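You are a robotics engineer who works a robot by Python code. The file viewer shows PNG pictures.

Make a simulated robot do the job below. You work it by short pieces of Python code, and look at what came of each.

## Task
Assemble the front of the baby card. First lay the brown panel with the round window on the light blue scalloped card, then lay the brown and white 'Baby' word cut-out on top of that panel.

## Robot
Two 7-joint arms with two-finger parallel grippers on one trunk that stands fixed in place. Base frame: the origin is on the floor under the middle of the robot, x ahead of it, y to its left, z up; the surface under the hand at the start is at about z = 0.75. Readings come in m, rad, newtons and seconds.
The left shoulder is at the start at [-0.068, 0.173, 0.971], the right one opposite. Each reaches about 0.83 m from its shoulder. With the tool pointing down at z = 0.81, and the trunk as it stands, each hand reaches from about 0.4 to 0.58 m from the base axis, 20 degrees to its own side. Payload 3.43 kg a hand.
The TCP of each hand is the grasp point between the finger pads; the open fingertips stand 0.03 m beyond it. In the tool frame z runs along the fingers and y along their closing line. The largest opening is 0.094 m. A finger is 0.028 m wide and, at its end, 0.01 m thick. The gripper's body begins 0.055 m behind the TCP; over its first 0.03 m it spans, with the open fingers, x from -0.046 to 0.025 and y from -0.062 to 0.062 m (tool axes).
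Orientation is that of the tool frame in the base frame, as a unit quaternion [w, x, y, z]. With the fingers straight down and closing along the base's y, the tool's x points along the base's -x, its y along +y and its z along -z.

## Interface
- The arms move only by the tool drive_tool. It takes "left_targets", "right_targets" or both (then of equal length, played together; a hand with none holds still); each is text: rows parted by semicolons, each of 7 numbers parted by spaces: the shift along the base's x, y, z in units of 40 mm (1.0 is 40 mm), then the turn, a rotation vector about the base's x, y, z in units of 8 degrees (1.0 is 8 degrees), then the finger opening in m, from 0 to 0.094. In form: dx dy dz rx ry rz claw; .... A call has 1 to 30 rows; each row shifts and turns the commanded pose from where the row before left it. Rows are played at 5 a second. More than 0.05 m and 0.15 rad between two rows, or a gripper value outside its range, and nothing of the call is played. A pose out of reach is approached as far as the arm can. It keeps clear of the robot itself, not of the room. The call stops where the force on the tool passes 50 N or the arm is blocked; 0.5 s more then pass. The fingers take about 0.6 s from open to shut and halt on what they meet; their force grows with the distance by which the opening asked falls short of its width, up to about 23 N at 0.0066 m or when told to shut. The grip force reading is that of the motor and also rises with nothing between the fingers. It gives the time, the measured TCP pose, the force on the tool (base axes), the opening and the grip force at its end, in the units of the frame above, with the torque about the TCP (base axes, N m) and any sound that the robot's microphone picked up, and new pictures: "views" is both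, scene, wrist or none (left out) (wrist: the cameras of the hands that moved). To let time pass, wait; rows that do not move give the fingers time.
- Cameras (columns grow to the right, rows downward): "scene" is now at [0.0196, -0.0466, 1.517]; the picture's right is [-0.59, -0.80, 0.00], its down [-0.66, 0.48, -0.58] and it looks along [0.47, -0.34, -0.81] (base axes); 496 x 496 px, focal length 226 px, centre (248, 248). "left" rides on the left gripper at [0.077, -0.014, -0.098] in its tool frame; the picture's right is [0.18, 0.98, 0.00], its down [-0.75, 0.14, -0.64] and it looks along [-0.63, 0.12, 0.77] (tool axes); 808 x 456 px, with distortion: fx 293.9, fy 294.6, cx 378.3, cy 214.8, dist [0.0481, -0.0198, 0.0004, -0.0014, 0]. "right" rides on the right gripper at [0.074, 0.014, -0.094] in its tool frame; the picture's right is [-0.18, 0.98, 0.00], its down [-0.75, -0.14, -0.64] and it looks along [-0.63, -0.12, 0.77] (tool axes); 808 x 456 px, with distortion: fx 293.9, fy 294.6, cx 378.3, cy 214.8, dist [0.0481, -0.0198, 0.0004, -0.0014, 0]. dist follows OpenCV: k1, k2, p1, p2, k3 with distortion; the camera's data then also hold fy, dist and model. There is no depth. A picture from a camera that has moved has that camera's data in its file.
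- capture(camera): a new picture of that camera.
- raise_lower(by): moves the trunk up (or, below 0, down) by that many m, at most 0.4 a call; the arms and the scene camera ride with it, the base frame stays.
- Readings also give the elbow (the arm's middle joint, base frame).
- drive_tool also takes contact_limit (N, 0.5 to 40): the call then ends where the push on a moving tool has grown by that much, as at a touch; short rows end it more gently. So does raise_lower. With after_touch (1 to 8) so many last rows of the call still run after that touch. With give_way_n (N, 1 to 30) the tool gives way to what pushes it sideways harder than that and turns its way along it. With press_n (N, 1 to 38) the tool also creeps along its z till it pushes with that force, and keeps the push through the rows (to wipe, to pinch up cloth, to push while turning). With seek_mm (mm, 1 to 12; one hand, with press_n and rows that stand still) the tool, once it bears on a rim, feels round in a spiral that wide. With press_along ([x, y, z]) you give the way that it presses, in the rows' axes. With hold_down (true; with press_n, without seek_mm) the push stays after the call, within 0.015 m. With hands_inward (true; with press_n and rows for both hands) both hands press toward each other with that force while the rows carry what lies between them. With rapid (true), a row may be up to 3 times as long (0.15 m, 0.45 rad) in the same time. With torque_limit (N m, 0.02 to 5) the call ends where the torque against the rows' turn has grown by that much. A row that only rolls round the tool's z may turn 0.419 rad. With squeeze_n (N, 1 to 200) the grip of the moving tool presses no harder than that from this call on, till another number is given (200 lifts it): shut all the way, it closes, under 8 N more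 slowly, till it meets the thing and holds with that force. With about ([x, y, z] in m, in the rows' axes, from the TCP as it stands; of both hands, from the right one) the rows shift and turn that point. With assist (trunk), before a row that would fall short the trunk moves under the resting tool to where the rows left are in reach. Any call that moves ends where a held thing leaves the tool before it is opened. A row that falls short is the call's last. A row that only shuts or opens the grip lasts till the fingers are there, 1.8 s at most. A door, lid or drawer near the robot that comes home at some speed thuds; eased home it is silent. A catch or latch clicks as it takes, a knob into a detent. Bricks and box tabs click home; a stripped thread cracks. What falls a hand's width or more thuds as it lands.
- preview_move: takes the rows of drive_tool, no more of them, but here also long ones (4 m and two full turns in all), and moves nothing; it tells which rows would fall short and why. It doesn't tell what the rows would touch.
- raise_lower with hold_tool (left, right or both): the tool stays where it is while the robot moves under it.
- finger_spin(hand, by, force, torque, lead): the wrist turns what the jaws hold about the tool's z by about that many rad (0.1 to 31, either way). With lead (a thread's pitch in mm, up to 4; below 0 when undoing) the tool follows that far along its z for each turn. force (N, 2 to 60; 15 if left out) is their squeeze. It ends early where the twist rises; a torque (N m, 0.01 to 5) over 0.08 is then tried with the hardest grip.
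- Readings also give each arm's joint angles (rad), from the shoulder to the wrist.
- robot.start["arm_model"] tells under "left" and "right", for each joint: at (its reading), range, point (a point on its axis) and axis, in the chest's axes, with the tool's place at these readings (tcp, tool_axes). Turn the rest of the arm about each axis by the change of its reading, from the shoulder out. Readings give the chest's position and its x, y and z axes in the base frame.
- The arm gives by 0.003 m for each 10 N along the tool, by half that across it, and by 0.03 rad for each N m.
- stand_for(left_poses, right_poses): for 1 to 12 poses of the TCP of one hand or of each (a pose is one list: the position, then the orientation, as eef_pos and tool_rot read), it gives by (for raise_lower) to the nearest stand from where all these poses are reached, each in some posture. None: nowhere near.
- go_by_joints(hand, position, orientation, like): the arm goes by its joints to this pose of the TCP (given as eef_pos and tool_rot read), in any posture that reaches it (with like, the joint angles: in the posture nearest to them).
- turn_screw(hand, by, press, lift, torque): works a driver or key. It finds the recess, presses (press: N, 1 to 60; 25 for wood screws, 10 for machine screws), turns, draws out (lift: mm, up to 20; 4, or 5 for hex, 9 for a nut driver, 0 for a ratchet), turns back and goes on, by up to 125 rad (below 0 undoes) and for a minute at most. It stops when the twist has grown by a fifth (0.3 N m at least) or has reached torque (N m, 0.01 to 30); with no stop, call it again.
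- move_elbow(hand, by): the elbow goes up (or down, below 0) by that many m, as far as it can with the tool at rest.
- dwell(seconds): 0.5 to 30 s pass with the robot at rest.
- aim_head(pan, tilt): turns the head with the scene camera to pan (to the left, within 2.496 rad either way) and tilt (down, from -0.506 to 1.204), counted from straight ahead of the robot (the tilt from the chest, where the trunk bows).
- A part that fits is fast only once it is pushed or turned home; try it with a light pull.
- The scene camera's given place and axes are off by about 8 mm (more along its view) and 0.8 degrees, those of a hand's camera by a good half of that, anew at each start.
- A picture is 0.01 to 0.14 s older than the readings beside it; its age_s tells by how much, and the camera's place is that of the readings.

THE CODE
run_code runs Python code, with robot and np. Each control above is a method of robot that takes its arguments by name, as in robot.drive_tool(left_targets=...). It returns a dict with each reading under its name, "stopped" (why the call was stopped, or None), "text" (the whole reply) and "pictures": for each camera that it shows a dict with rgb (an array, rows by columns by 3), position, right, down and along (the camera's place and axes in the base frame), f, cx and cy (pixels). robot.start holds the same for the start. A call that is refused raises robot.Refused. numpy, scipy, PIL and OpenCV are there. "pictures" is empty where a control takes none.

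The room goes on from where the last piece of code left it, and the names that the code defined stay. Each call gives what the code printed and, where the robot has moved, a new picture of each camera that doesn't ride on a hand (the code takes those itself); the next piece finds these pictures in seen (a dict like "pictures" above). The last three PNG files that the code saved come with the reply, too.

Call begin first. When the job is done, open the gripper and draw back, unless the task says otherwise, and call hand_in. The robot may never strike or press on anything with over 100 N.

Request:
begin()

```text
The code runs in /workdir/runs/start0.
time_s: 0.0
left_eef_pos: [0.3602, -0.0392, 1.0242]
left_tool_rot: [0.001, 0.0, 1.0, 0.0]
left_contact_force: [0.2, 0.7, -0.7]
left_torque: [0.04, -0.01, 0.0]
left_gripper_width: 0.0939
left_grasp_force: 0.2
left_joint angles: [-0.698, 0.529, -0.023, 1.255, -0.367, 1.456, 0.71]
left_elbow: [0.1255, 0.1431, 1.2286]
right_eef_pos: [0.3168, -0.3352, 1.0408]
right_tool_rot: [0.001, 0.0, 1.0, 0.0]
right_contact_force: [0.7, 0.5, 0.0]
right_torque: [0.03, -0.04, -0.01]
right_gripper_width: 0.0939
right_grasp_force: 0.0
right_joint angles: [0.166, 0.016, 0.056, 1.515, -0.33, 1.408, -0.119]
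right_elbow: [0.0192, -0.2891, 1.2624]
trunk travel left (down, up): [-0.25, 0.085]
chest position: [-0.098, 0.0001, 0.9757]
chest axes: [[0.9866, 0.0, -0.1633], [0.0, 1.0, 0.0], [0.1633, 0.0, 0.9866]]
head pan, tilt: [-0.635, 0.953]
at 0 s; pictures: scene
```

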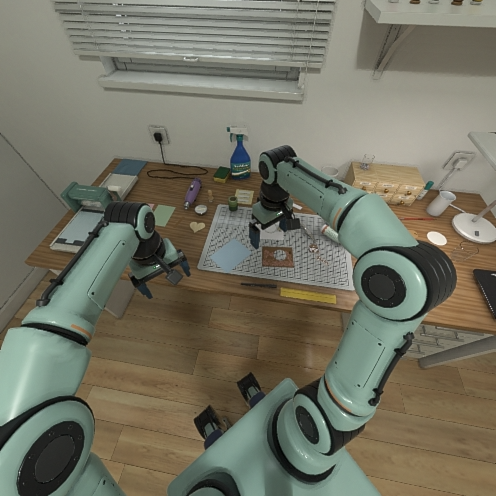

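```python
from PIL import Image
import cv2, json
def save(p,name,scale=1,crop=None):
    im=Image.fromarray(np.asarray(p['rgb']).astype(np.uint8))
    if crop: im=im.crop(crop)
    if scale!=1: im=im.resize((int(im.width*scale),int(im.height*scale)),Image.LANCZOS)
    im.save(name)
print(robot.start.keys())
for c in ['scene','left','right']:
    r=robot.capture(camera=c)
    print(r.keys())
    p=r['pictures'][c]
    print({k:v for k,v in p.items() if k!='rgb'})
    globals()['p_'+c]=p
save(p_scene,'s.png',4,(170,170,400,330))
save(p_left,'l.png',1.5)
save(p_right,'r.png',1.5)
print(robot.start['arm_model'])
```

```text
dict_keys(['stopped', 'text', 'time_s', 'left_eef_pos', 'left_tool_rot', 'left_contact_force', 'left_torque', 'left_gripper_width', 'left_grasp_force', 'left_joint angles', 'left_elbow', 'right_eef_pos', 'right_tool_rot', 'right_contact_force', 'right_torque', 'right_gripper_width', 'right_grasp_force', 'right_joint angles', 'right_elbow', 'trunk travel left (down, up)', 'chest position', 'chest axes', 'head pan, tilt', 'pictures', 'arm_model'])
dict_keys(['stopped', 'text', 'taken', 'pictures'])
{'position': array([ 0.0196, -0.0466,  1.517 ]), 'right': array([-0.5935, -0.8049,  0.    ]), 'down': array([-0.6558,  0.4835, -0.5798]), 'along': array([ 0.4666, -0.3441, -0.8148]), 'f': 225.6, 'cx': 248.0, 'cy': 248.0, 'age_s': 0.09}
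dict_keys(['stopped', 'text', 'taken', 'pictures'])
{'position': array([ 0.2852, -0.0522,  1.1226]), 'right': array([-1.848e-01,  9.828e-01, -5.000e-04]), 'down': array([0.7523, 0.1417, 0.6434]), 'along': array([ 0.6323,  0.1185, -0.7655]), 'f': 293.9, 'cx': 378.3, 'cy': 214.8, 'fy': 294.6, 'dist': array([ 0.0481, -0.0198,  0.0004, -0.0014,  0.    ]), 'model': 'radial', 'age_s': 0.095}
dict_keys(['stopped', 'text', 'taken', 'pictures'])
{'position': array([ 0.2427, -0.322 ,  1.135 ]), 'right': array([1.845e-01, 9.828e-01, 6.000e-04]), 'down': array([ 0.7534, -0.1419,  0.642 ]), 'along': array([ 0.6311, -0.118 , -0.7667]), 'f': 293.9, 'cx': 378.3, 'cy': 214.8, 'fy': 294.6, 'dist': array([ 0.0481, -0.0198,  0.0004, -0.0014,  0.    ]), 'model': 'radial', 'age_s': 0.092}
{'left': {'at': [-0.69778, 0.52953, -0.02199, 1.25489, -0.36617, 1.4556, 0.71], 'range': [[-2.25147, 2.25147], [-1.46608, 2.05949], [-2.56563, 2.56563], [0.03491, 2.56563], [-2.86234, 2.86234], [-2.00713, 2.00713], [-3.00197, 3.00197]], 'point': [[0.03, 0.1192, -0.1485], [0.03, 0.1734, 0.0], [0.0674, 0.1726, 0.0892], [0.1788, 0.1465, 0.287], [0.257, 0.092, 0.3223], [0.4112, -0.039, 0.3244], [0.4227, -0.039, 0.2554]], 'axis': [[0.0, 0.3429, 0.9394], [0.6425, 0.7198, -0.2627], [-0.3871, 0.009, -0.922], [0.6278, 0.7349, -0.2564], [-0.7621, 0.6473, -0.0107], [0.6428, 0.7586, 0.1067], [-0.1643, 0.0005, 0.9864]], 'slides': [False, False, False, False, False, False, False], 'tcp': [0.4449, -0.0391, 0.1222], 'tool_axes': [[-0.9864, -0.0003, -0.1643], [-0.0002, 1.0, -0.0006], [0.1643, -0.0005, -0.9864]]}, 'right': {'at': [0.16511, 0.01623, 0.05515, 1.51407, -0.32917, 1.40796, -0.11868], 'range': [[-2.25147, 2.25147], [-1.46608, 2.05949], [-2.56563, 2.56563], [0.03491, 2.56563], [-2.86234, 2.86234], [-2.00713, 2.00713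], [-3.00197, 3.00197]], 'point': [[0.03, -0.1192, -0.1485], [0.03, -0.1734, 0.0], [0.0315, -0.2068, 0.0908], [0.0704, -0.2883, 0.3007], [0.1636, -0.3114, 0.334], [0.3645, -0.3351, 0.3341], [0.376, -0.3351, 0.2651]], 'axis': [[0.0, 0.3429, -0.9394], [0.1644, 0.9266, 0.3382], [0.016, -0.3454, 0.9384], [0.1098, 0.9334, 0.3417], [0.9931, -0.117, 0.0004], [0.117, 0.9929, 0.0195], [0.1637, 0.0001, -0.9865]], 'slides': [False, False, False, False, False, False, False], 'tcp': [0.3981, -0.3351, 0.1319], 'tool_axes': [[-0.9865, 0.0001, -0.1637], [0.0001, 1.0, 0.0001], [0.1637, 0.0001, -0.9865]]}}
at 0 s; pictures: s.png, l.png, r.png
```

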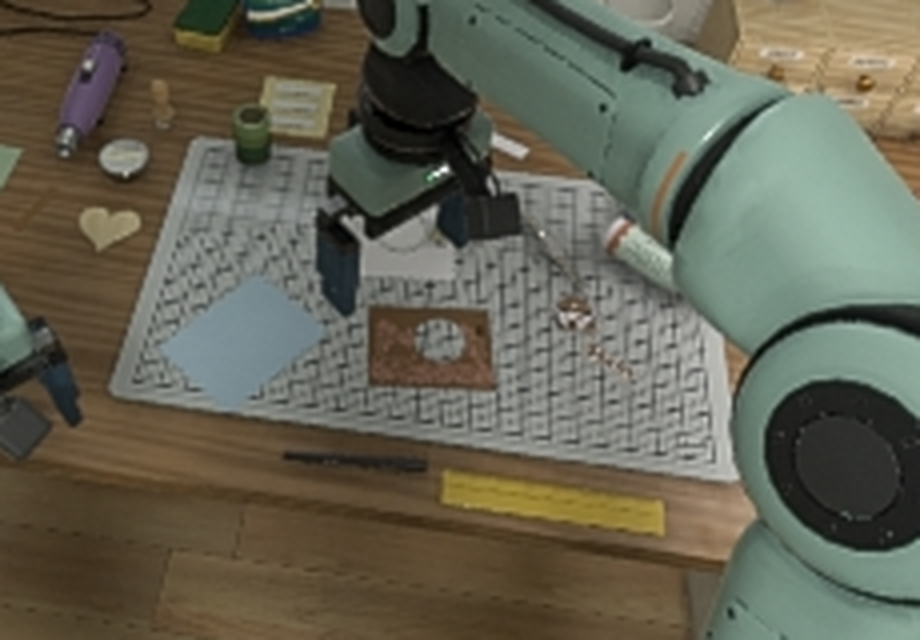

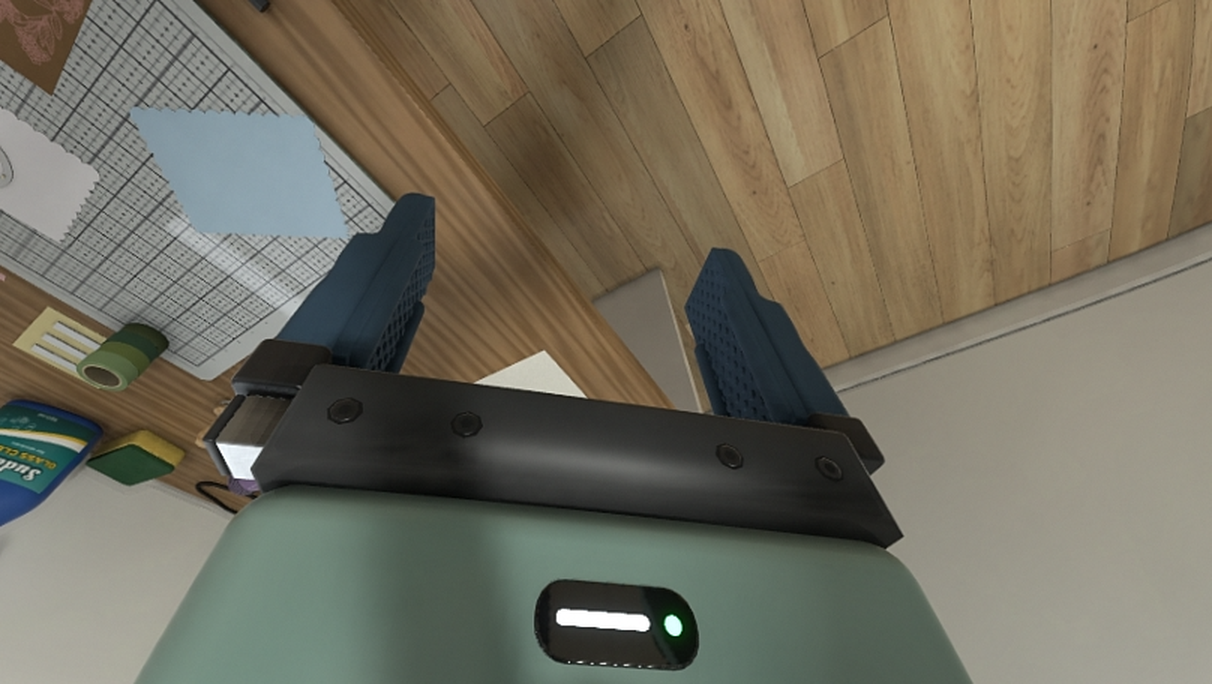

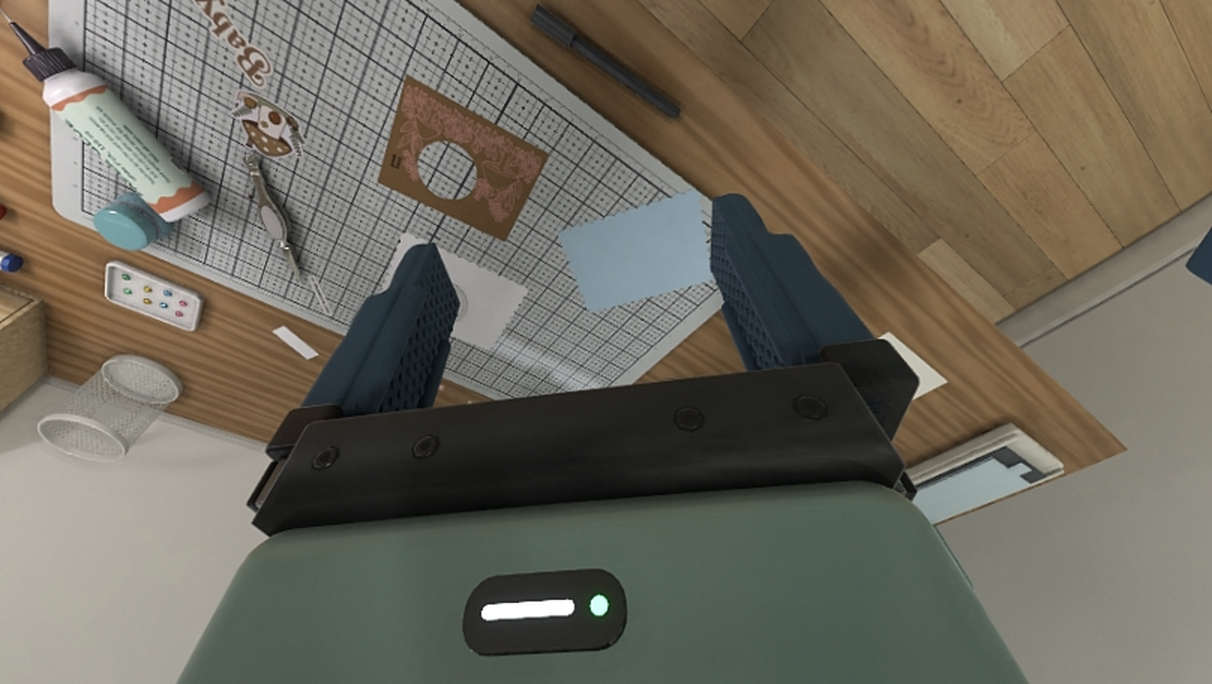

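```python
from scipy.spatial.transform import Rotation as Rot
def camR(p): 
    M=np.array([p['right'],p['down'],p['along']],float)
    U,S,Vt=np.linalg.svd(M); return U@Vt
def proj(p,P):
    P=np.asarray(P,float).reshape(-1,3)
    q=(P-p['position'])@camR(p).T
    x=q[:,0]/q[:,2]; y=q[:,1]/q[:,2]
    if 'dist' in p:
        k1,k2,p1,p2,k3=p['dist']; r2=x*x+y*y
        r2c=np.minimum(r2,3.0)
        d=1+k1*r2c+k2*r2c**2
        x,y=x*d+2*p1*x*y+p2*(r2+2*x*x), y*d+p1*(r2+2*y*y)+2*p2*x*y
    uv=np.stack([p['f']*x+p['cx'],p.get('fy',p['f'])*y+p['cy']],1)
    uv[q[:,2]<=0]=-1e4
    return uv
def ray(p,uv):
    uv=np.asarray(uv,float).reshape(-1,1,2)
    K=np.array([[p['f'],0,p['cx']],[0,p.get('fy',p['f']),p['cy']],[0,0,1]])
    n=cv2.undistortPoints(uv,K,np.array(p.get('dist',np.zeros(5)),float)).reshape(-1,2)
    d=np.c_[n,np.ones(len(n))]@camR(p)
    return d/np.linalg.norm(d,axis=1)[:,None]
def back(p,uv,z=0.75):
    d=ray(p,uv); t=(z-p['position'][2])/d[:,2]
    return p['position']+d*t[:,None]
from PIL import ImageDraw
def ortho(p,name,xr,yr,z=0.75,res=0.0005,grid=0.05):
    # image up=+x, left=+y
    xs=np.arange(xr[1],xr[0],-res); ys=np.arange(yr[1],yr[0],-res)
    X,Y=np.meshgrid(xs,ys,indexing='ij')
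    uv=proj(p,np.stack([X,Y,np.full_like(X,z)],-1).reshape(-1,3)).reshape(*X.shape,2).astype(np.float32)
    o=cv2.remap(np.asarray(p['rgb']).astype(np.uint8),uv[...,0],uv[...,1],cv2.INTER_CUBIC)
    im=Image.fromarray(o); d=ImageDraw.Draw(im)
    if grid:
        for x in np.arange(np.ceil(xr[0]/grid)*grid,xr[1],grid):
            r=(xr[1]-x)/res; d.line([(0,r),(12,r)],fill=(255,255,0)); d.text((14,r-5),f'{x:.3f}',fill=(255,255,0))
            for y in np.arange(np.ceil(yr[0]/grid)*grid,yr[1],grid):
                c=(yr[1]-y)/res; d.line([(c-3,r),(c+3,r)],fill=(255,0,0)); d.line([(c,r-3),(c,r+3)],fill=(255,0,0))
        for y in np.arange(np.ceil(yr[0]/grid)*grid,yr[1],grid):
            c=(yr[1]-y)/res; d.line([(c,0),(c,12)],fill=(255,255,0)); d.text((c-12,14),f'{y:.3f}',fill=(255,255,0))
    if name: im.save(name)
    return o
ortho(p_right,'o_r.png',(0.1,0.7),(-0.75,-0.1),res=0.0006)
ortho(p_scene,'o_s.png',(0.0,0.9),(-0.9,0.2),res=0.001,grid=0.1)
ortho(p_left,'o_l.png',(0.1,0.7),(-0.75,-0.1),res=0.0006)
```

```text
at 0 s; pictures: o_r.png, o_s.png, o_l.png
```

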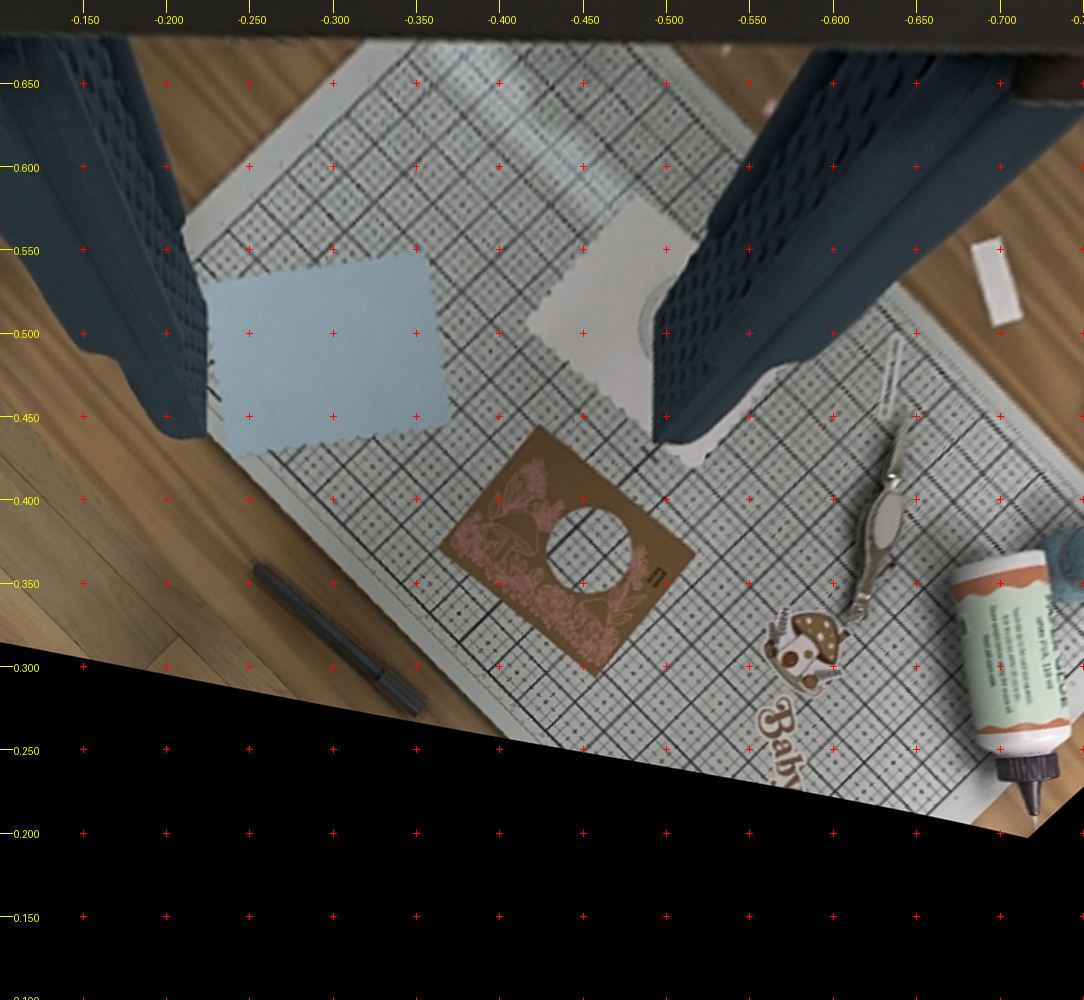

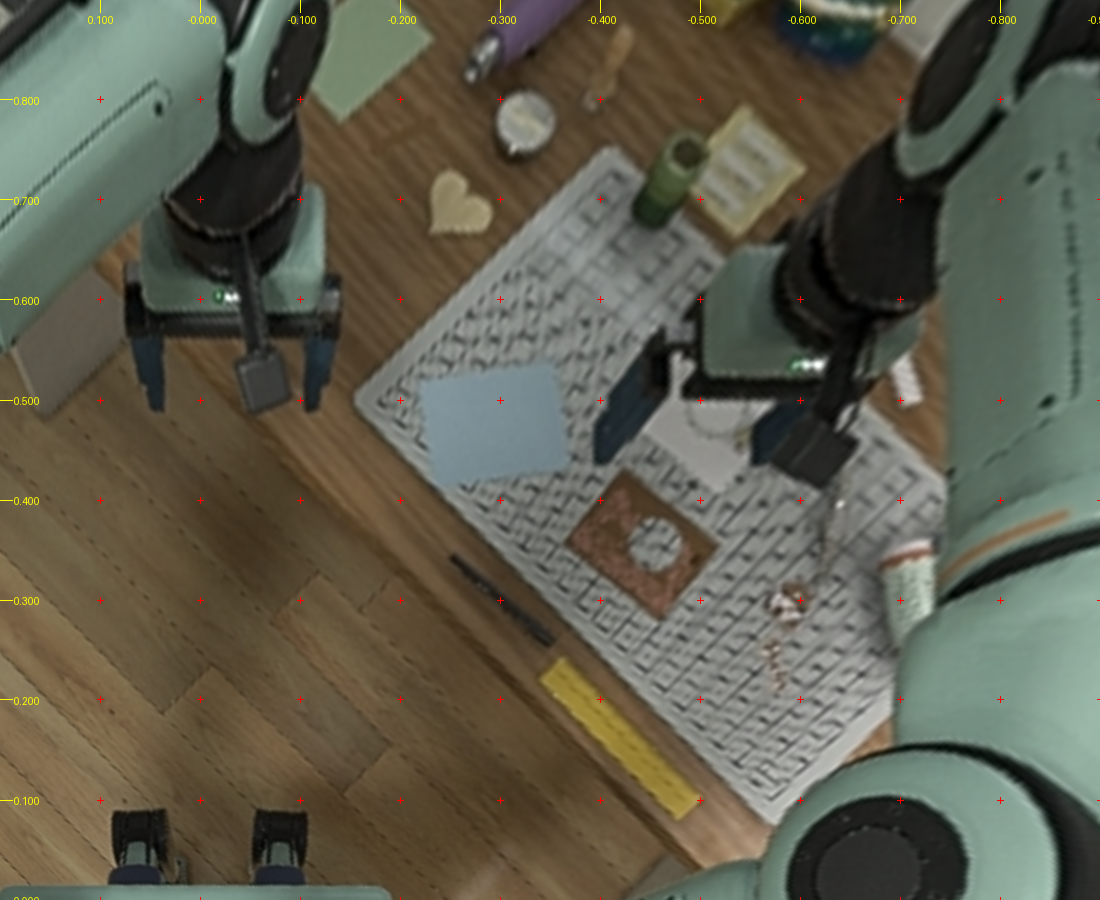

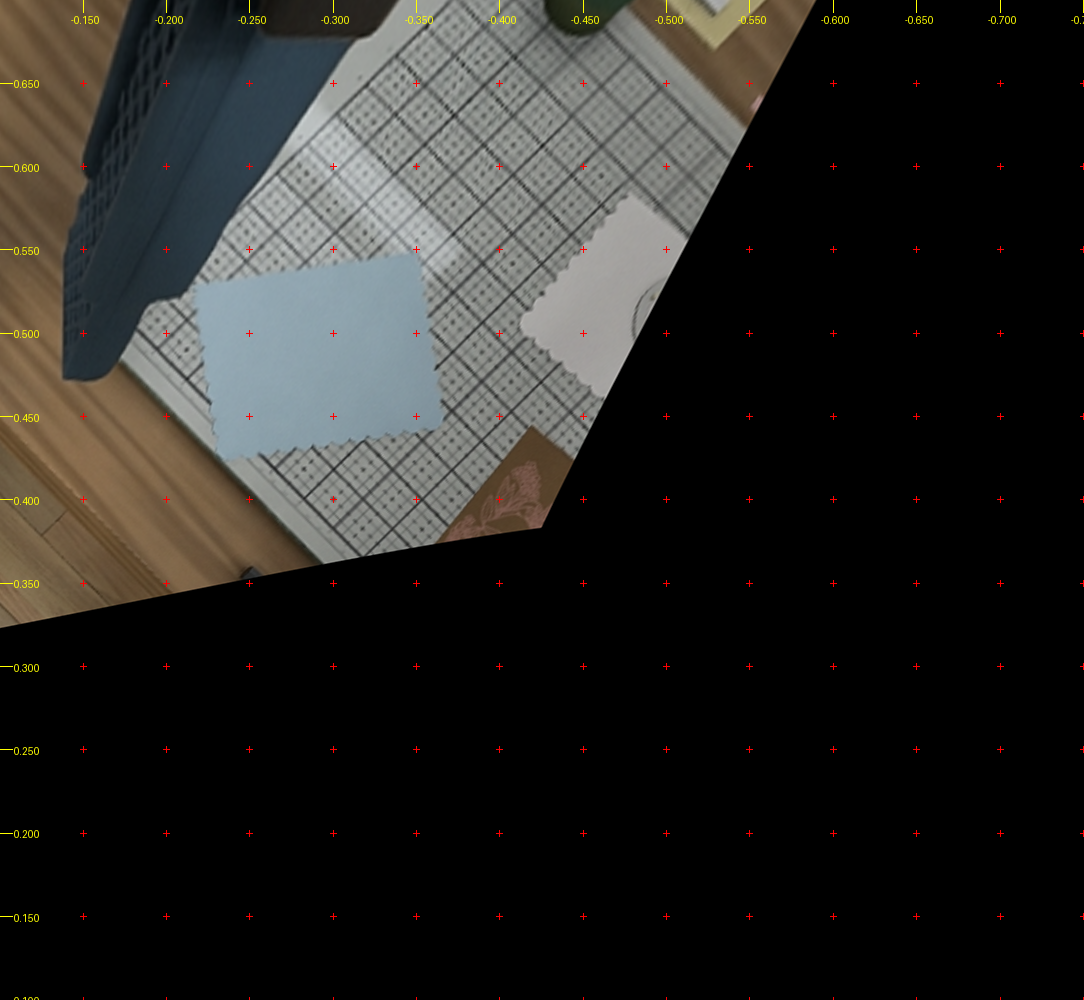

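```python
S=dict(robot.start)
def upd(r):
    global S
    for k,v in r.items():
        if k not in('pictures',): S[k]=v
    return r
def q2R(q): return Rot.from_quat([q[1],q[2],q[3],q[0]])
def R2q(R): q=R.as_quat(); return [q[3],q[0],q[1],q[2]]
R0=Rot.from_matrix(np.diag([-1,1,-1.]))
def Rdown(yaw_deg,tilt_y=0,tilt_x=0):
    return Rot.from_euler('z',yaw_deg,degrees=True)*R0*Rot.from_euler('y',tilt_y,degrees=True)*Rot.from_euler('x',tilt_x,degrees=True)
def pose(h): return np.array(S[h+'_eef_pos'],float), q2R(S[h+'_tool_rot'])
GW={'left':0.094,'right':0.094}
def mkrows(h,pos=None,R=None,g=None,step=0.03,astep=0.12,n=None):
    p0,Ra=pose(h)
    d=np.zeros(3) if pos is None else np.array(pos,float)-p0
    rv=np.zeros(3) if R is None else (R*Ra.inv()).as_rotvec()
    if g is None: g=GW[h]
    if n is None: n=int(max(1,np.ceil(np.linalg.norm(d)/step),np.ceil(np.linalg.norm(rv)/astep)))
    row=list(d/n/0.04)+list(np.degrees(rv)/n/8)+[g]
    return [row]*n
def txt(rows): return '; '.join(' '.join(f'{v:.5f}' for v in r) for r in rows)
def show(h,r=None):
    p,R=pose(h)
    e=(R*R0.inv()).as_euler('ZYX',degrees=True)
    print(h,'t',S['time_s'],'pos',np.round(p,4),'ypr',np.round(e,1),'F',S[h+'_contact_force'],'T',S[h+'_torque'],'w',S[h+'_gripper_width'],'gf',S[h+'_grasp_force'],'stopped',None if r is None else r['stopped'])
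def drive(h,rows,quiet=False,**kw):
    r=upd(robot.drive_tool(**{h+'_targets':txt(rows)},**kw)); GW[h]=rows[-1][6]
    if not quiet: show(h,r)
    return r
def move(h,pos=None,R=None,g=None,step=0.03,astep=0.12,n=None,**kw):
    rows=mkrows(h,pos,R,g,step,astep,n)
    while len(rows)>30:
        r=drive(h,rows[:30],**kw); rows=rows[30:]
        if r['stopped']: return r
    return drive(h,rows,**kw)
def prev(h,pos=None,R=None):
    r=robot.preview_move(**{h+'_targets':txt(mkrows(h,pos,R,None,0.045,0.14))}); print(r['text']); return r
def cap(c):
    return robot.capture(camera=c)['pictures'][c]
prev('right',[0.33,-0.42,0.88],Rdown(-40))
```

```text
every row is in reach
at 0 s; pictures: scene
```

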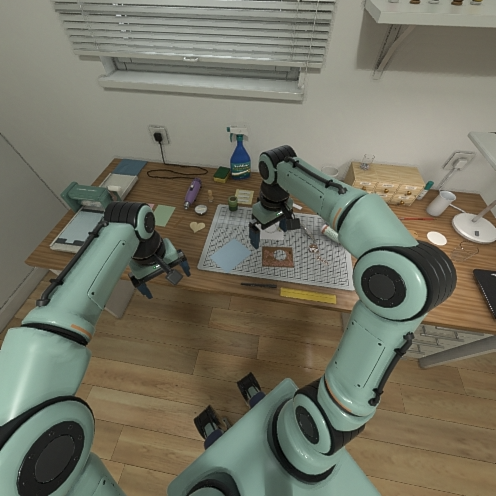

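```python
move('right',[0.36,-0.435,0.87],Rdown(-40))
p1=cap('right'); save(p1,'r.png',1.5)
ortho(p1,'o.png',(0.27,0.47),(-0.55,-0.33),res=0.0002,grid=0.02)
```

```text
right t 2.0 pos [ 0.3608 -0.434   0.8689] ypr [-40.    0.3   0. ] F [0.3, -0.7, 0.3] T [-0.03, -0.02, -0.03] w 0.0939 gf 0.1 stopped None
at 2 s; pictures: scene, r.png, o.png
```

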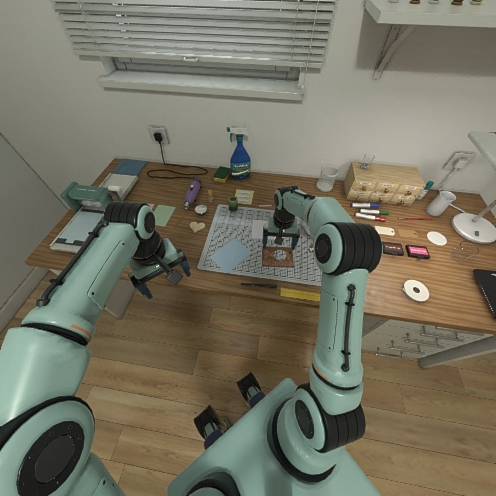

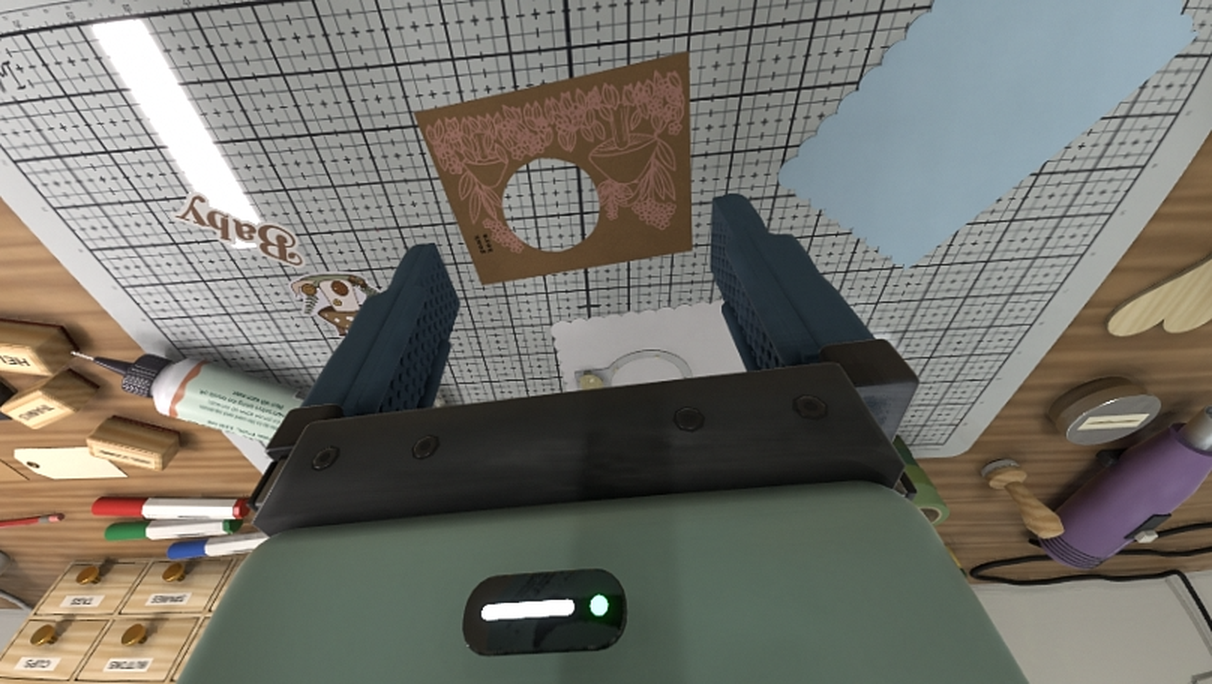

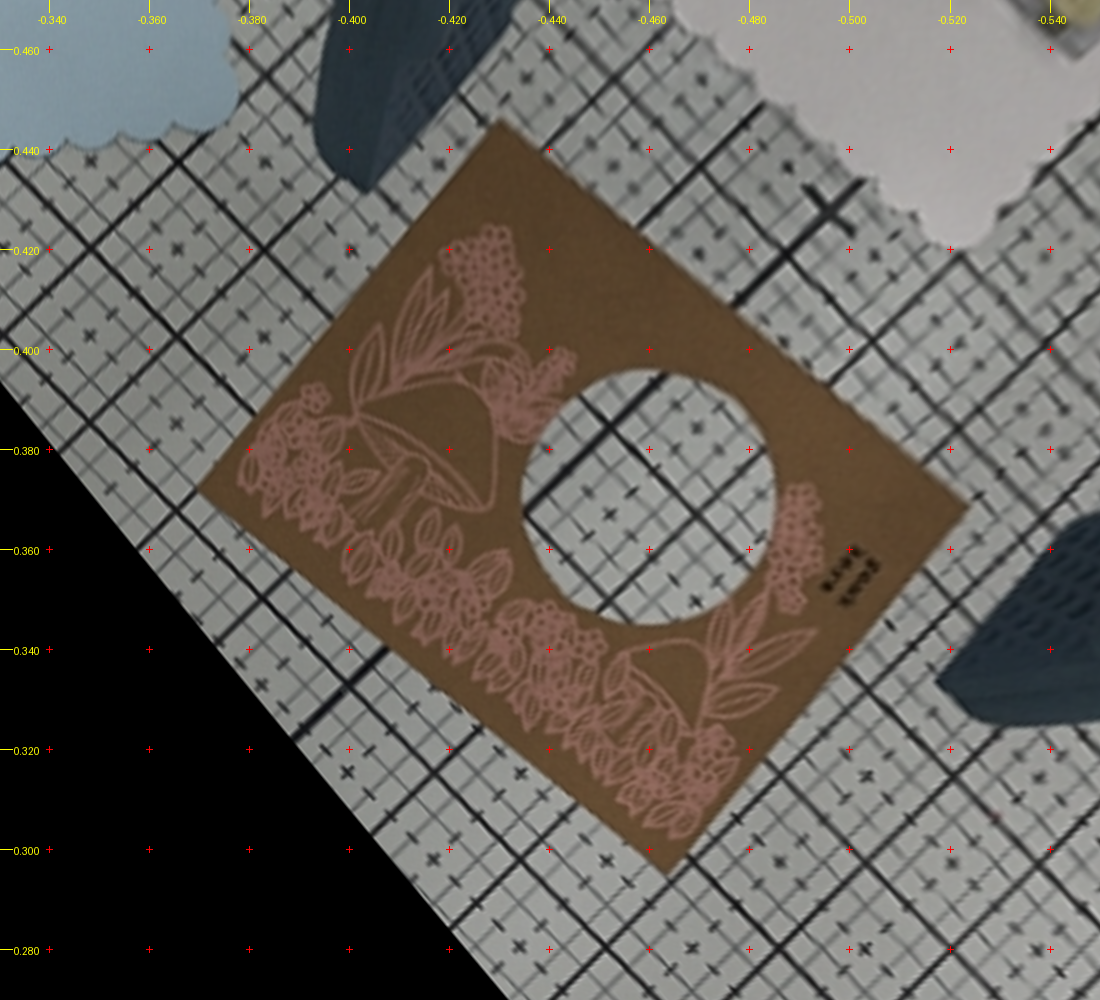

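```python
views=[]
def snap(h='right'):
    p=cap(h); P,R=pose(h); p['tp']=P; p['tR']=R; return p
views.append(snap())
for pos,R in [([0.36,-0.435,0.82],Rdown(-40)),([0.34,-0.46,0.86],Rdown(-90)),([0.27,-0.56,0.83],Rdown(-80)),([0.33,-0.47,0.88],Rdown(-10)),([0.44,-0.36,0.87],Rdown(10)),([0.43,-0.36,0.88],Rdown(-40,15))]:
    pv=robot.preview_move(right_targets=txt(mkrows('right',pos,R)))
    print(pv['text'])
    if 'every row' in pv['text']:
        move('right',pos,R); views.append(snap())
save(views[1],'a.png',1.5); save(views[3],'b.png',1.5); save(views[-1],'c.png',1.5)
```

```text
every row is in reach
right t 3.0 pos [ 0.3584 -0.4363  0.8218] ypr [-40.   -0.2   0.1] F [-0.4, 0.3, -0.9] T [0.0, 0.02, 0.0] w 0.0939 gf 0.0 stopped None
every row is in reach
right t 5.1 pos [ 0.3414 -0.4609  0.8602] ypr [-90.    0.   -0.2] F [-0.1, -0.4, -0.2] T [0.0, -0.01, -0.02] w 0.0939 gf 0.1 stopped None
every row is in reach
right t 6.6 pos [ 0.2703 -0.5597  0.8301] ypr [-80.2   0.2   0. ] F [0.7, -1.0, 0.6] T [0.02, -0.03, 0.0] w 0.0939 gf 0.0 stopped None
every row is in reach
right t 9.3 pos [ 0.3291 -0.4693  0.8796] ypr [-10.   -0.1  -0.1] F [0.2, -0.8, -1.2] T [0.03, -0.02, 0.02] w 0.0939 gf 0.1 stopped None
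every row is in reach
right t 11.1 pos [ 0.4387 -0.3596  0.8718] ypr [10.1 -0.   0.2] F [0.8, 0.0, 0.7] T [0.0, 0.0, -0.03] w 0.0939 gf 0.1 stopped None
every row is in reach
right t 13.3 pos [ 0.4317 -0.3606  0.8777] ypr [-40.1  15.2  -0. ] F [-0.1, 0.1, -1.0] T [0.01, 0.0, 0.0] w 0.0939 gf 0.1 stopped None
at 13 s; pictures: scene, a.png, b.png, c.png
```

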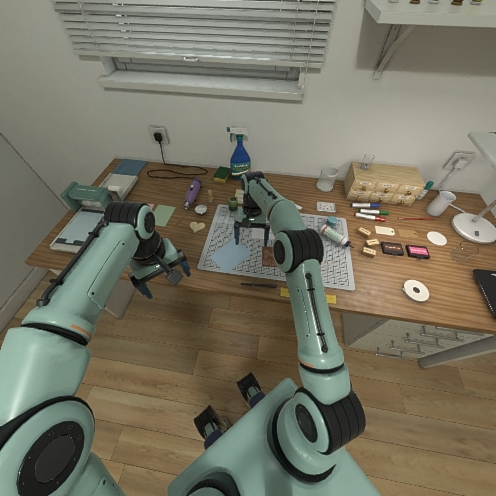

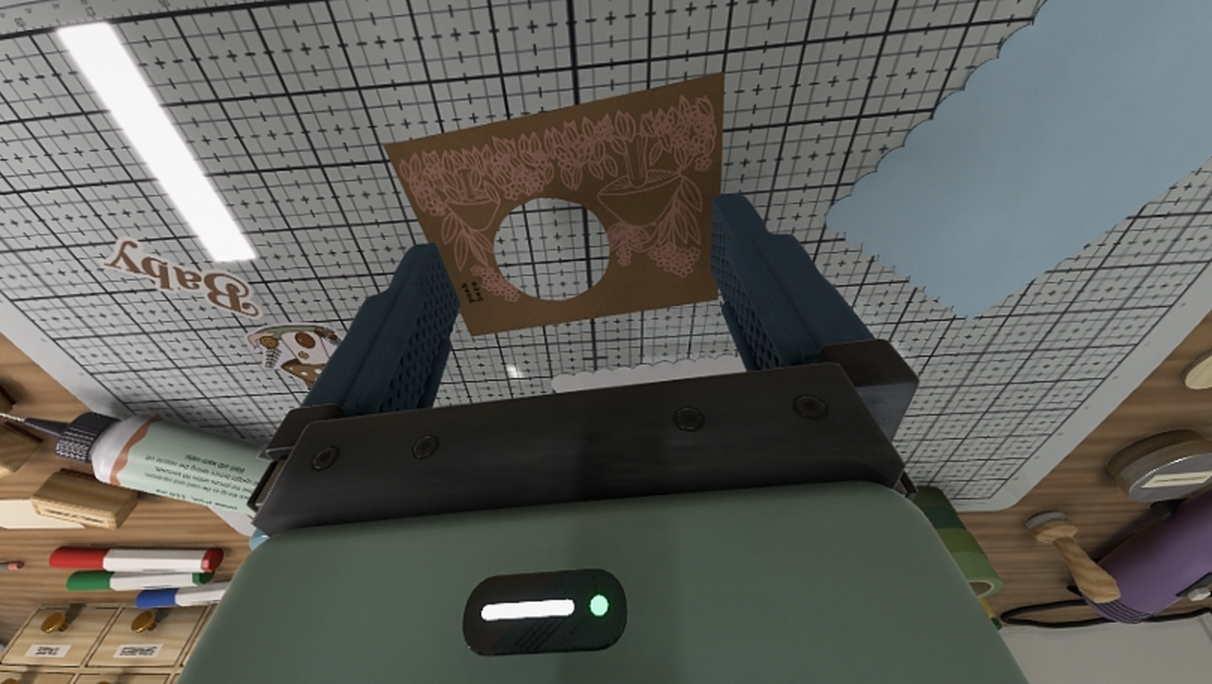

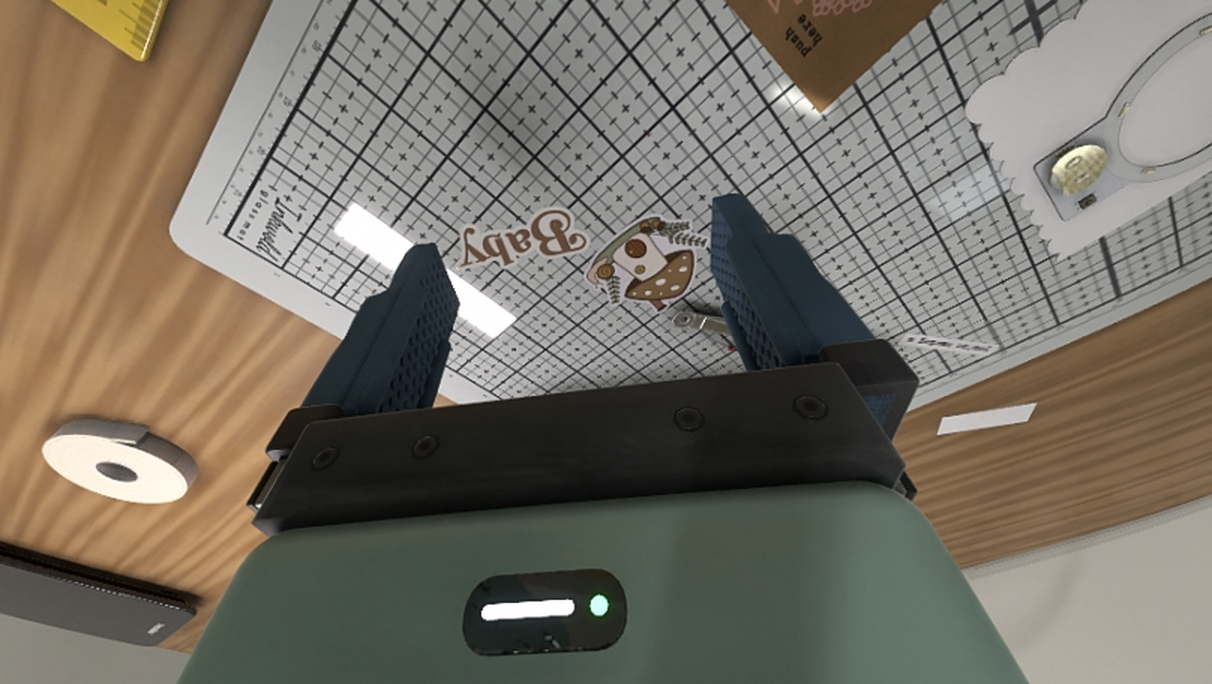

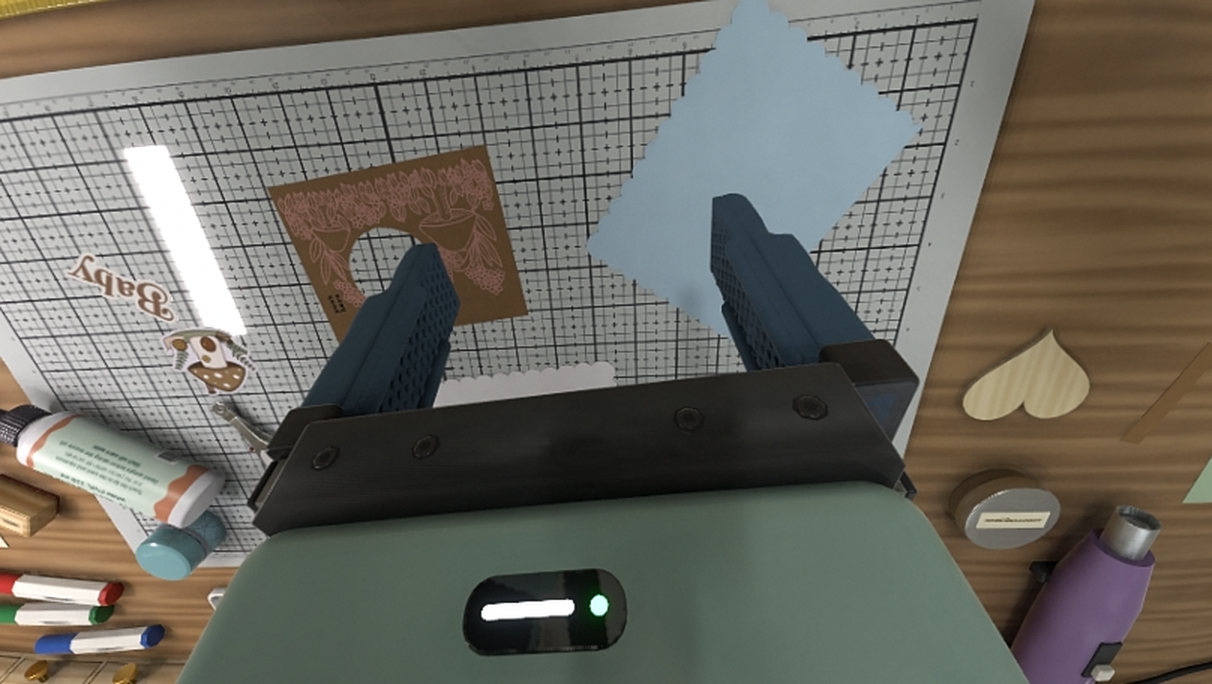

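```python
from scipy.optimize import least_squares
gm=np.full((456,808),255,np.uint8)
poly=np.array([(110,684),(250,510),(262,420),(355,290),(405,235),(445,235),(470,300),(455,395),(720,365),(700,260),(705,185),(755,185),(810,235),(880,330),(930,370),(930,490),(1050,684)])/1.5
cv2.fillPoly(gm,[poly.astype(np.int32)],0)
def corr(p,x):
    q=dict(p); Rt=p['tR']
    q['position']=p['position']+Rt.apply(x[:3])
    dR=Rt*Rot.from_rotvec(x[3:6])*Rt.inv()
    for k in('right','down','along'): q[k]=dR.apply(p[k])
    return q
XR=(0.15,0.60);YR=(-0.68,-0.18);RES=0.0004
def omask(p,z):
    q=dict(p); q['rgb']=np.dstack([gm]*3)
    return ortho(q,None,XR,YR,z,RES,0)[...,0]>250
def matches(vs,x,z,srch=25,hp=40):
    vs2=[corr(p,x) for p in vs]
    O=[cv2.cvtColor(ortho(p,None,XR,YR,z,RES,0),cv2.COLOR_RGB2GRAY).astype(np.float32) for p in vs2]
    O=[cv2.GaussianBlur(o,(0,0),1.5) for o in O]
    M=[omask(p,z) for p in vs2]
    out=[]
    H,W=O[0].shape
    for i in range(len(vs)):
        for j in range(i+1,len(vs)):
            for r in range(hp+srch,H-hp-srch,50):
                for c in range(hp+srch,W-hp-srch,50):
                    if not(M[i][r-hp:r+hp,c-hp:c+hp].all() and M[j][r-hp-srch:r+hp+srch,c-hp-srch:c+hp+srch].all()): continue
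                    P=np.array([XR[1]-r*RES,YR[1]-c*RES,z])
                    # on the mat only
                    if (P[0]-0.5)+(P[1]+0.16)*-1.03<0.04: continue
                    if np.linalg.norm(P-vs[i]['position'])>0.28 or np.linalg.norm(P-vs[j]['position'])>0.28: continue
                    T=O[i][r-hp:r+hp,c-hp:c+hp]
                    if T.std()<6 or T.max()>235: continue
                    m=cv2.matchTemplate(O[j][r-hp-srch:r+hp+srch,c-hp-srch:c+hp+srch],T,cv2.TM_CCOEFF_NORMED)
                    a,b=np.unravel_index(m.argmax(),m.shape)
                    if m[a,b]<0.8 or a in(0,2*srch) or b in(0,2*srch): continue
                    da=(m[a-1,b]-m[a+1,b])/(2*(m[a-1,b]-2*m[a,b]+m[a+1,b])); db=(m[a,b-1]-m[a,b+1])/(2*(m[a,b-1]-2*m[a,b]+m[a,b+1]))
                    Q=P-np.array([(a+da-srch)*RES,(b+db-srch)*RES,0])
                    out.append((i,j,*proj(vs2[i],P)[0],*proj(vs2[j],Q)[0]))
    return np.array(out)
def resid(v,vs,m):
    vs2=[corr(p,v[:6]) for p in vs]
    A=np.zeros((len(m),3));B=A.copy()
    for i,p in enumerate(vs2):
        k=m[:,0]==i
        if k.any(): A[k]=back(p,m[k,2:4],v[6])
        k=m[:,1]==i
        if k.any(): B[k]=back(p,m[k,4:6],v[6])
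    return np.r_[((A-B)[:,:2]*1000).ravel(),v[:3]/0.005*0.5,v[3:6]/0.008*0.5]
v=np.r_[np.zeros(6),0.75]
for it,s in enumerate([25,12,6]):
    m=matches(views,v[:6],v[6],s)
    sol=least_squares(resid,v,args=(views,m),loss='soft_l1' if it==0 else 'cauchy',f_scale=0.5,x_scale=0.001); v=sol.x
    e=sol.fun[:-6].reshape(-1,2)
    print(len(m),np.round(v,4),np.median(np.linalg.norm(e,axis=1)),np.percentile(np.linalg.norm(e,axis=1),90))
CAL=v.copy()
```

```text
199 [ 0.0064  0.0011 -0.0209  0.01    0.0072  0.0041  0.7655] 0.5048903020030422 0.9444966097329165
360 [ 0.006   0.001  -0.022   0.0095  0.0096  0.0059  0.7665] 0.507637778684274 3.4641133670515227
330 [ 5.900e-03  6.000e-04 -2.170e-02  8.600e-03  9.200e-03  4.600e-03
  7.663e-01] 0.42696716614553665 0.8809177823578007
at 13 s; pictures: none, as the robot has not moved
```

```python
move('right',[0.26,-0.495,0.83],Rdown(-40),g=0.03)
views.append(snap())
move('right',[0.26,-0.495,0.805],Rdown(-40))
r=move('right',[0.26,-0.495,0.77],None,step=0.002,contact_limit=3)
print(r['text'])
pt=snap(); save(pt,'a.png',1.5)
```

```text
right t 15.5 pos [ 0.257  -0.4947  0.8305] ypr [-39.9  -0.2   0.1] F [0.0, -0.2, 0.1] T [0.03, 0.03, 0.02] w 0.0295 gf 0.0 stopped None
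right t 16.3 pos [ 0.2601 -0.4957  0.8041] ypr [-39.9   0.1   0.1] F [0.0, 0.6, -0.8] T [0.02, 0.0, 0.01] w 0.0295 gf 0.1 stopped None
right t 19.4 pos [ 0.2615 -0.4936  0.7863] ypr [-39.9   0.1   0.1] F [0.5, 0.4, 1.2] T [-0.02, -0.01, 0.01] w 0.0295 gf 0.1 stopped stopped in row 13 (right hand): the force on the tool changed by as much as was asked; the commanded pose now lies on the row's line, as far along as the tool got
time_s: 19.4
left_eef_pos: [0.3602, -0.0391, 1.0242]
left_tool_rot: [0.001, 0.0, 1.0, 0.0]
left_contact_force: [-0.6, -0.4, 0.0]
left_torque: [0.04, -0.02, 0.0]
left_gripper_width: 0.0939
left_grasp_force: 0.1
left_joint angles: [-0.698, 0.529, -0.023, 1.258, -0.367, 1.454, 0.71]
left_elbow: [0.124, 0.147, 1.2329]
right_eef_pos: [0.2615, -0.4936, 0.7863]
right_tool_rot: [-0.001, 0.341, 0.94, 0.001]
right_contact_force: [0.5, 0.4, 1.2]
right_torque: [-0.02, -0.01, 0.01]
right_gripper_width: 0.0295
right_grasp_force: 0.1
right_joint angles: [0.579, 0.367, -0.168, 1.707, -0.131, 0.726, 0.024]
right_elbow: [0.0899, -0.3528, 1.1923]
right joints allow a turn about the tool's z of: [3.84, -3.665]
trunk travel left (down, up): [-0.251, 0.085]
chest position: [-0.0974, 0.0001, 0.9762]
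chest axes: [[0.9866, 0.0, -0.1629], [0.0, 1.0, -0.0001], [0.1629, 0.0001, 0.9866]]
head pan, tilt: [-0.635, 0.953]
stopped in row 13 (right hand): the force on the tool changed by as much as was asked; the commanded pose now lies on the row's line, as far along as the tool got
at 19 s; pictures: scene, a.png
```

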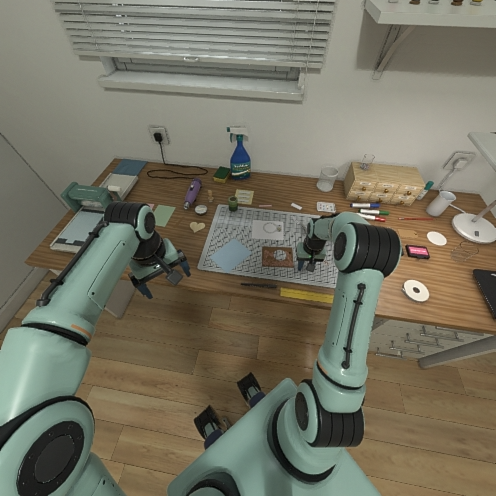

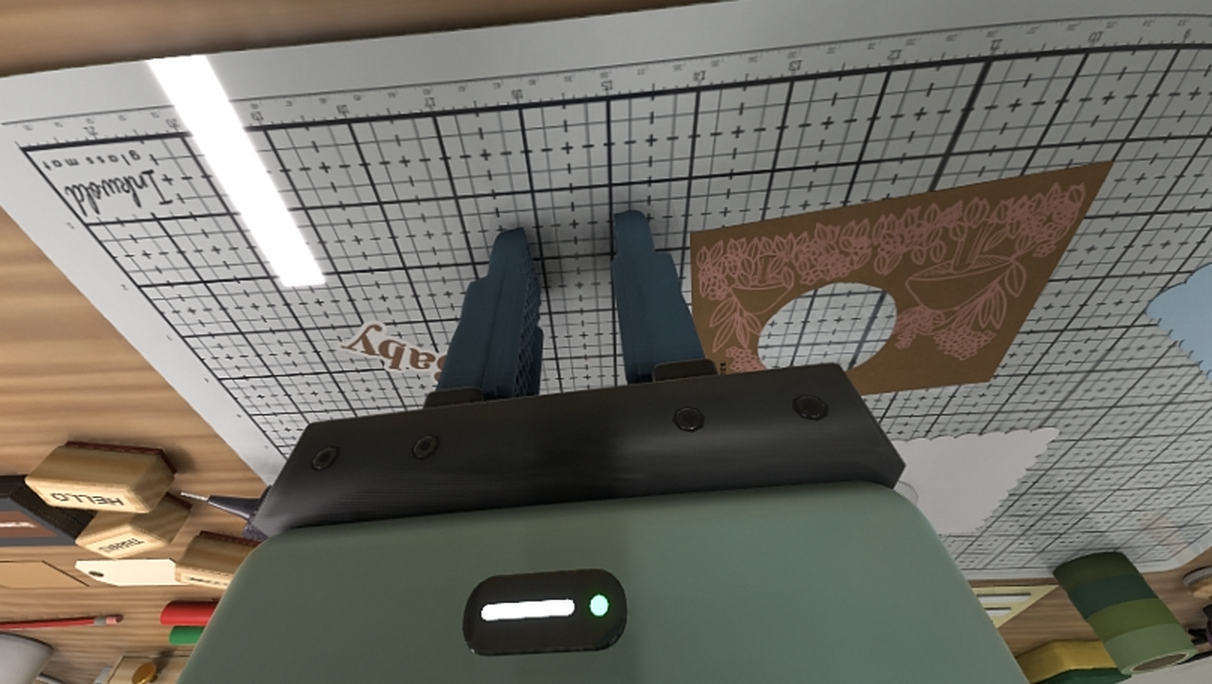

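```python
def step(h,d,g=None,hold=3,**kw):
    if g is None: g=GW[h]
    return drive(h,[list(np.array(d)/0.04)+[0,0,0,g]]+[[0,0,0,0,0,0,g]]*hold,**kw)
r=upd(robot.dwell(seconds=1)); show('right')
for i in range(5):
    step('right',[0,0,-0.0007])
    if S['right_contact_force'][2]>5: break
```

```text
right t 20.4 pos [ 0.2615 -0.4936  0.7863] ypr [-39.9   0.1   0.1] F [-0.4, 0.2, -0.4] T [-0.02, 0.03, 0.01] w 0.0295 gf 0.0 stopped None
right t 21.5 pos [ 0.2618 -0.4938  0.7863] ypr [-39.9   0.1   0.1] F [-1.2, 0.2, 2.5] T [-0.05, 0.0, 0.03] w 0.0295 gf 0.2 stopped None
right t 22.3 pos [ 0.2618 -0.4938  0.7862] ypr [-39.9   0.1  -0. ] F [-1.2, -0.2, 2.2] T [-0.04, -0.02, 0.02] w 0.0295 gf 0.0 stopped None
right t 23.2 pos [ 0.2618 -0.4937  0.7862] ypr [-39.9   0.1  -0. ] F [-0.2, 0.9, 5.4] T [-0.05, -0.01, -0.04] w 0.0295 gf 0.0 stopped None
at 23 s; pictures: scene
```

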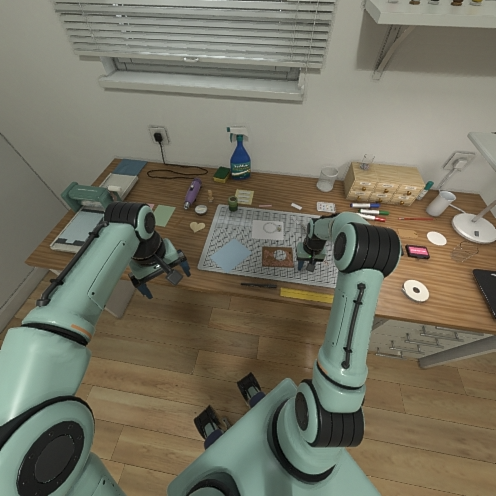

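```python
views.append(snap())
move('right',[0.26,-0.495,0.82],None)
ZM=0.756
def resid2(v6,vs,m): return resid(np.r_[v6,ZM],vs,m)
v=CAL[:6].copy(); v[2]+=0.010
for it,s in enumerate([12,8,6]):
    m=matches(views,v,ZM,s)
    sol=least_squares(resid2,v,args=(views,m),loss='cauchy',f_scale=0.5,x_scale=0.001); v=sol.x
    e=sol.fun[:-6].reshape(-1,2)
    print(len(m),np.round(v,4),np.median(np.linalg.norm(e,axis=1)),np.percentile(np.linalg.norm(e,axis=1),90))
CAL=v.copy()
for i in range(len(views)):
    k=(m[:,0]==i); k2=(m[:,1]==i)
    print(i,k.sum()+k2.sum(),np.round(np.median(np.r_[e[k],-e[k2]],axis=0),2))
ortho(corr(views[1],CAL),'o.png',(0.27,0.47),(-0.55,-0.33),z=ZM,res=0.0002,grid=0.02)
ortho(corr(views[3],CAL),'o2.png',(0.19,0.35),(-0.65,-0.49),z=ZM,res=0.00016,grid=0.02)
save(views[-1],'a.png',6,(300,120,520,270))
```

```text
right t 24.1 pos [ 0.2591 -0.4973  0.8163] ypr [-39.9   0.1   0.1] F [-0.3, 0.6, 0.3] T [0.0, 0.0, -0.03] w 0.0295 gf 0.1 stopped None
430 [ 0.0092  0.0005 -0.0132  0.0091  0.0014 -0.0047] 1.4965232037620901 2.961297142628264
511 [ 0.0094  0.0008 -0.0141  0.0115  0.002  -0.0077] 1.1087896423463275 2.8340523974797613
421 [ 0.0096  0.0007 -0.0142  0.0111  0.002  -0.0074] 0.7498178197055752 2.2861983691671015
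0 148 [ 0.32 -0.16]
1 139 [-0.13  0.05]
2 97 [0.06 0.44]
3 54 [-0.02 -0.64]
4 142 [-0.06  0.51]
5 23 [ 0.55 -2.23]
6 96 [-1.31 -0.52]
7 75 [-1.46 -1.19]
8 68 [0.77 0.09]
at 24 s; pictures: scene, o.png, o2.png, a.png
```

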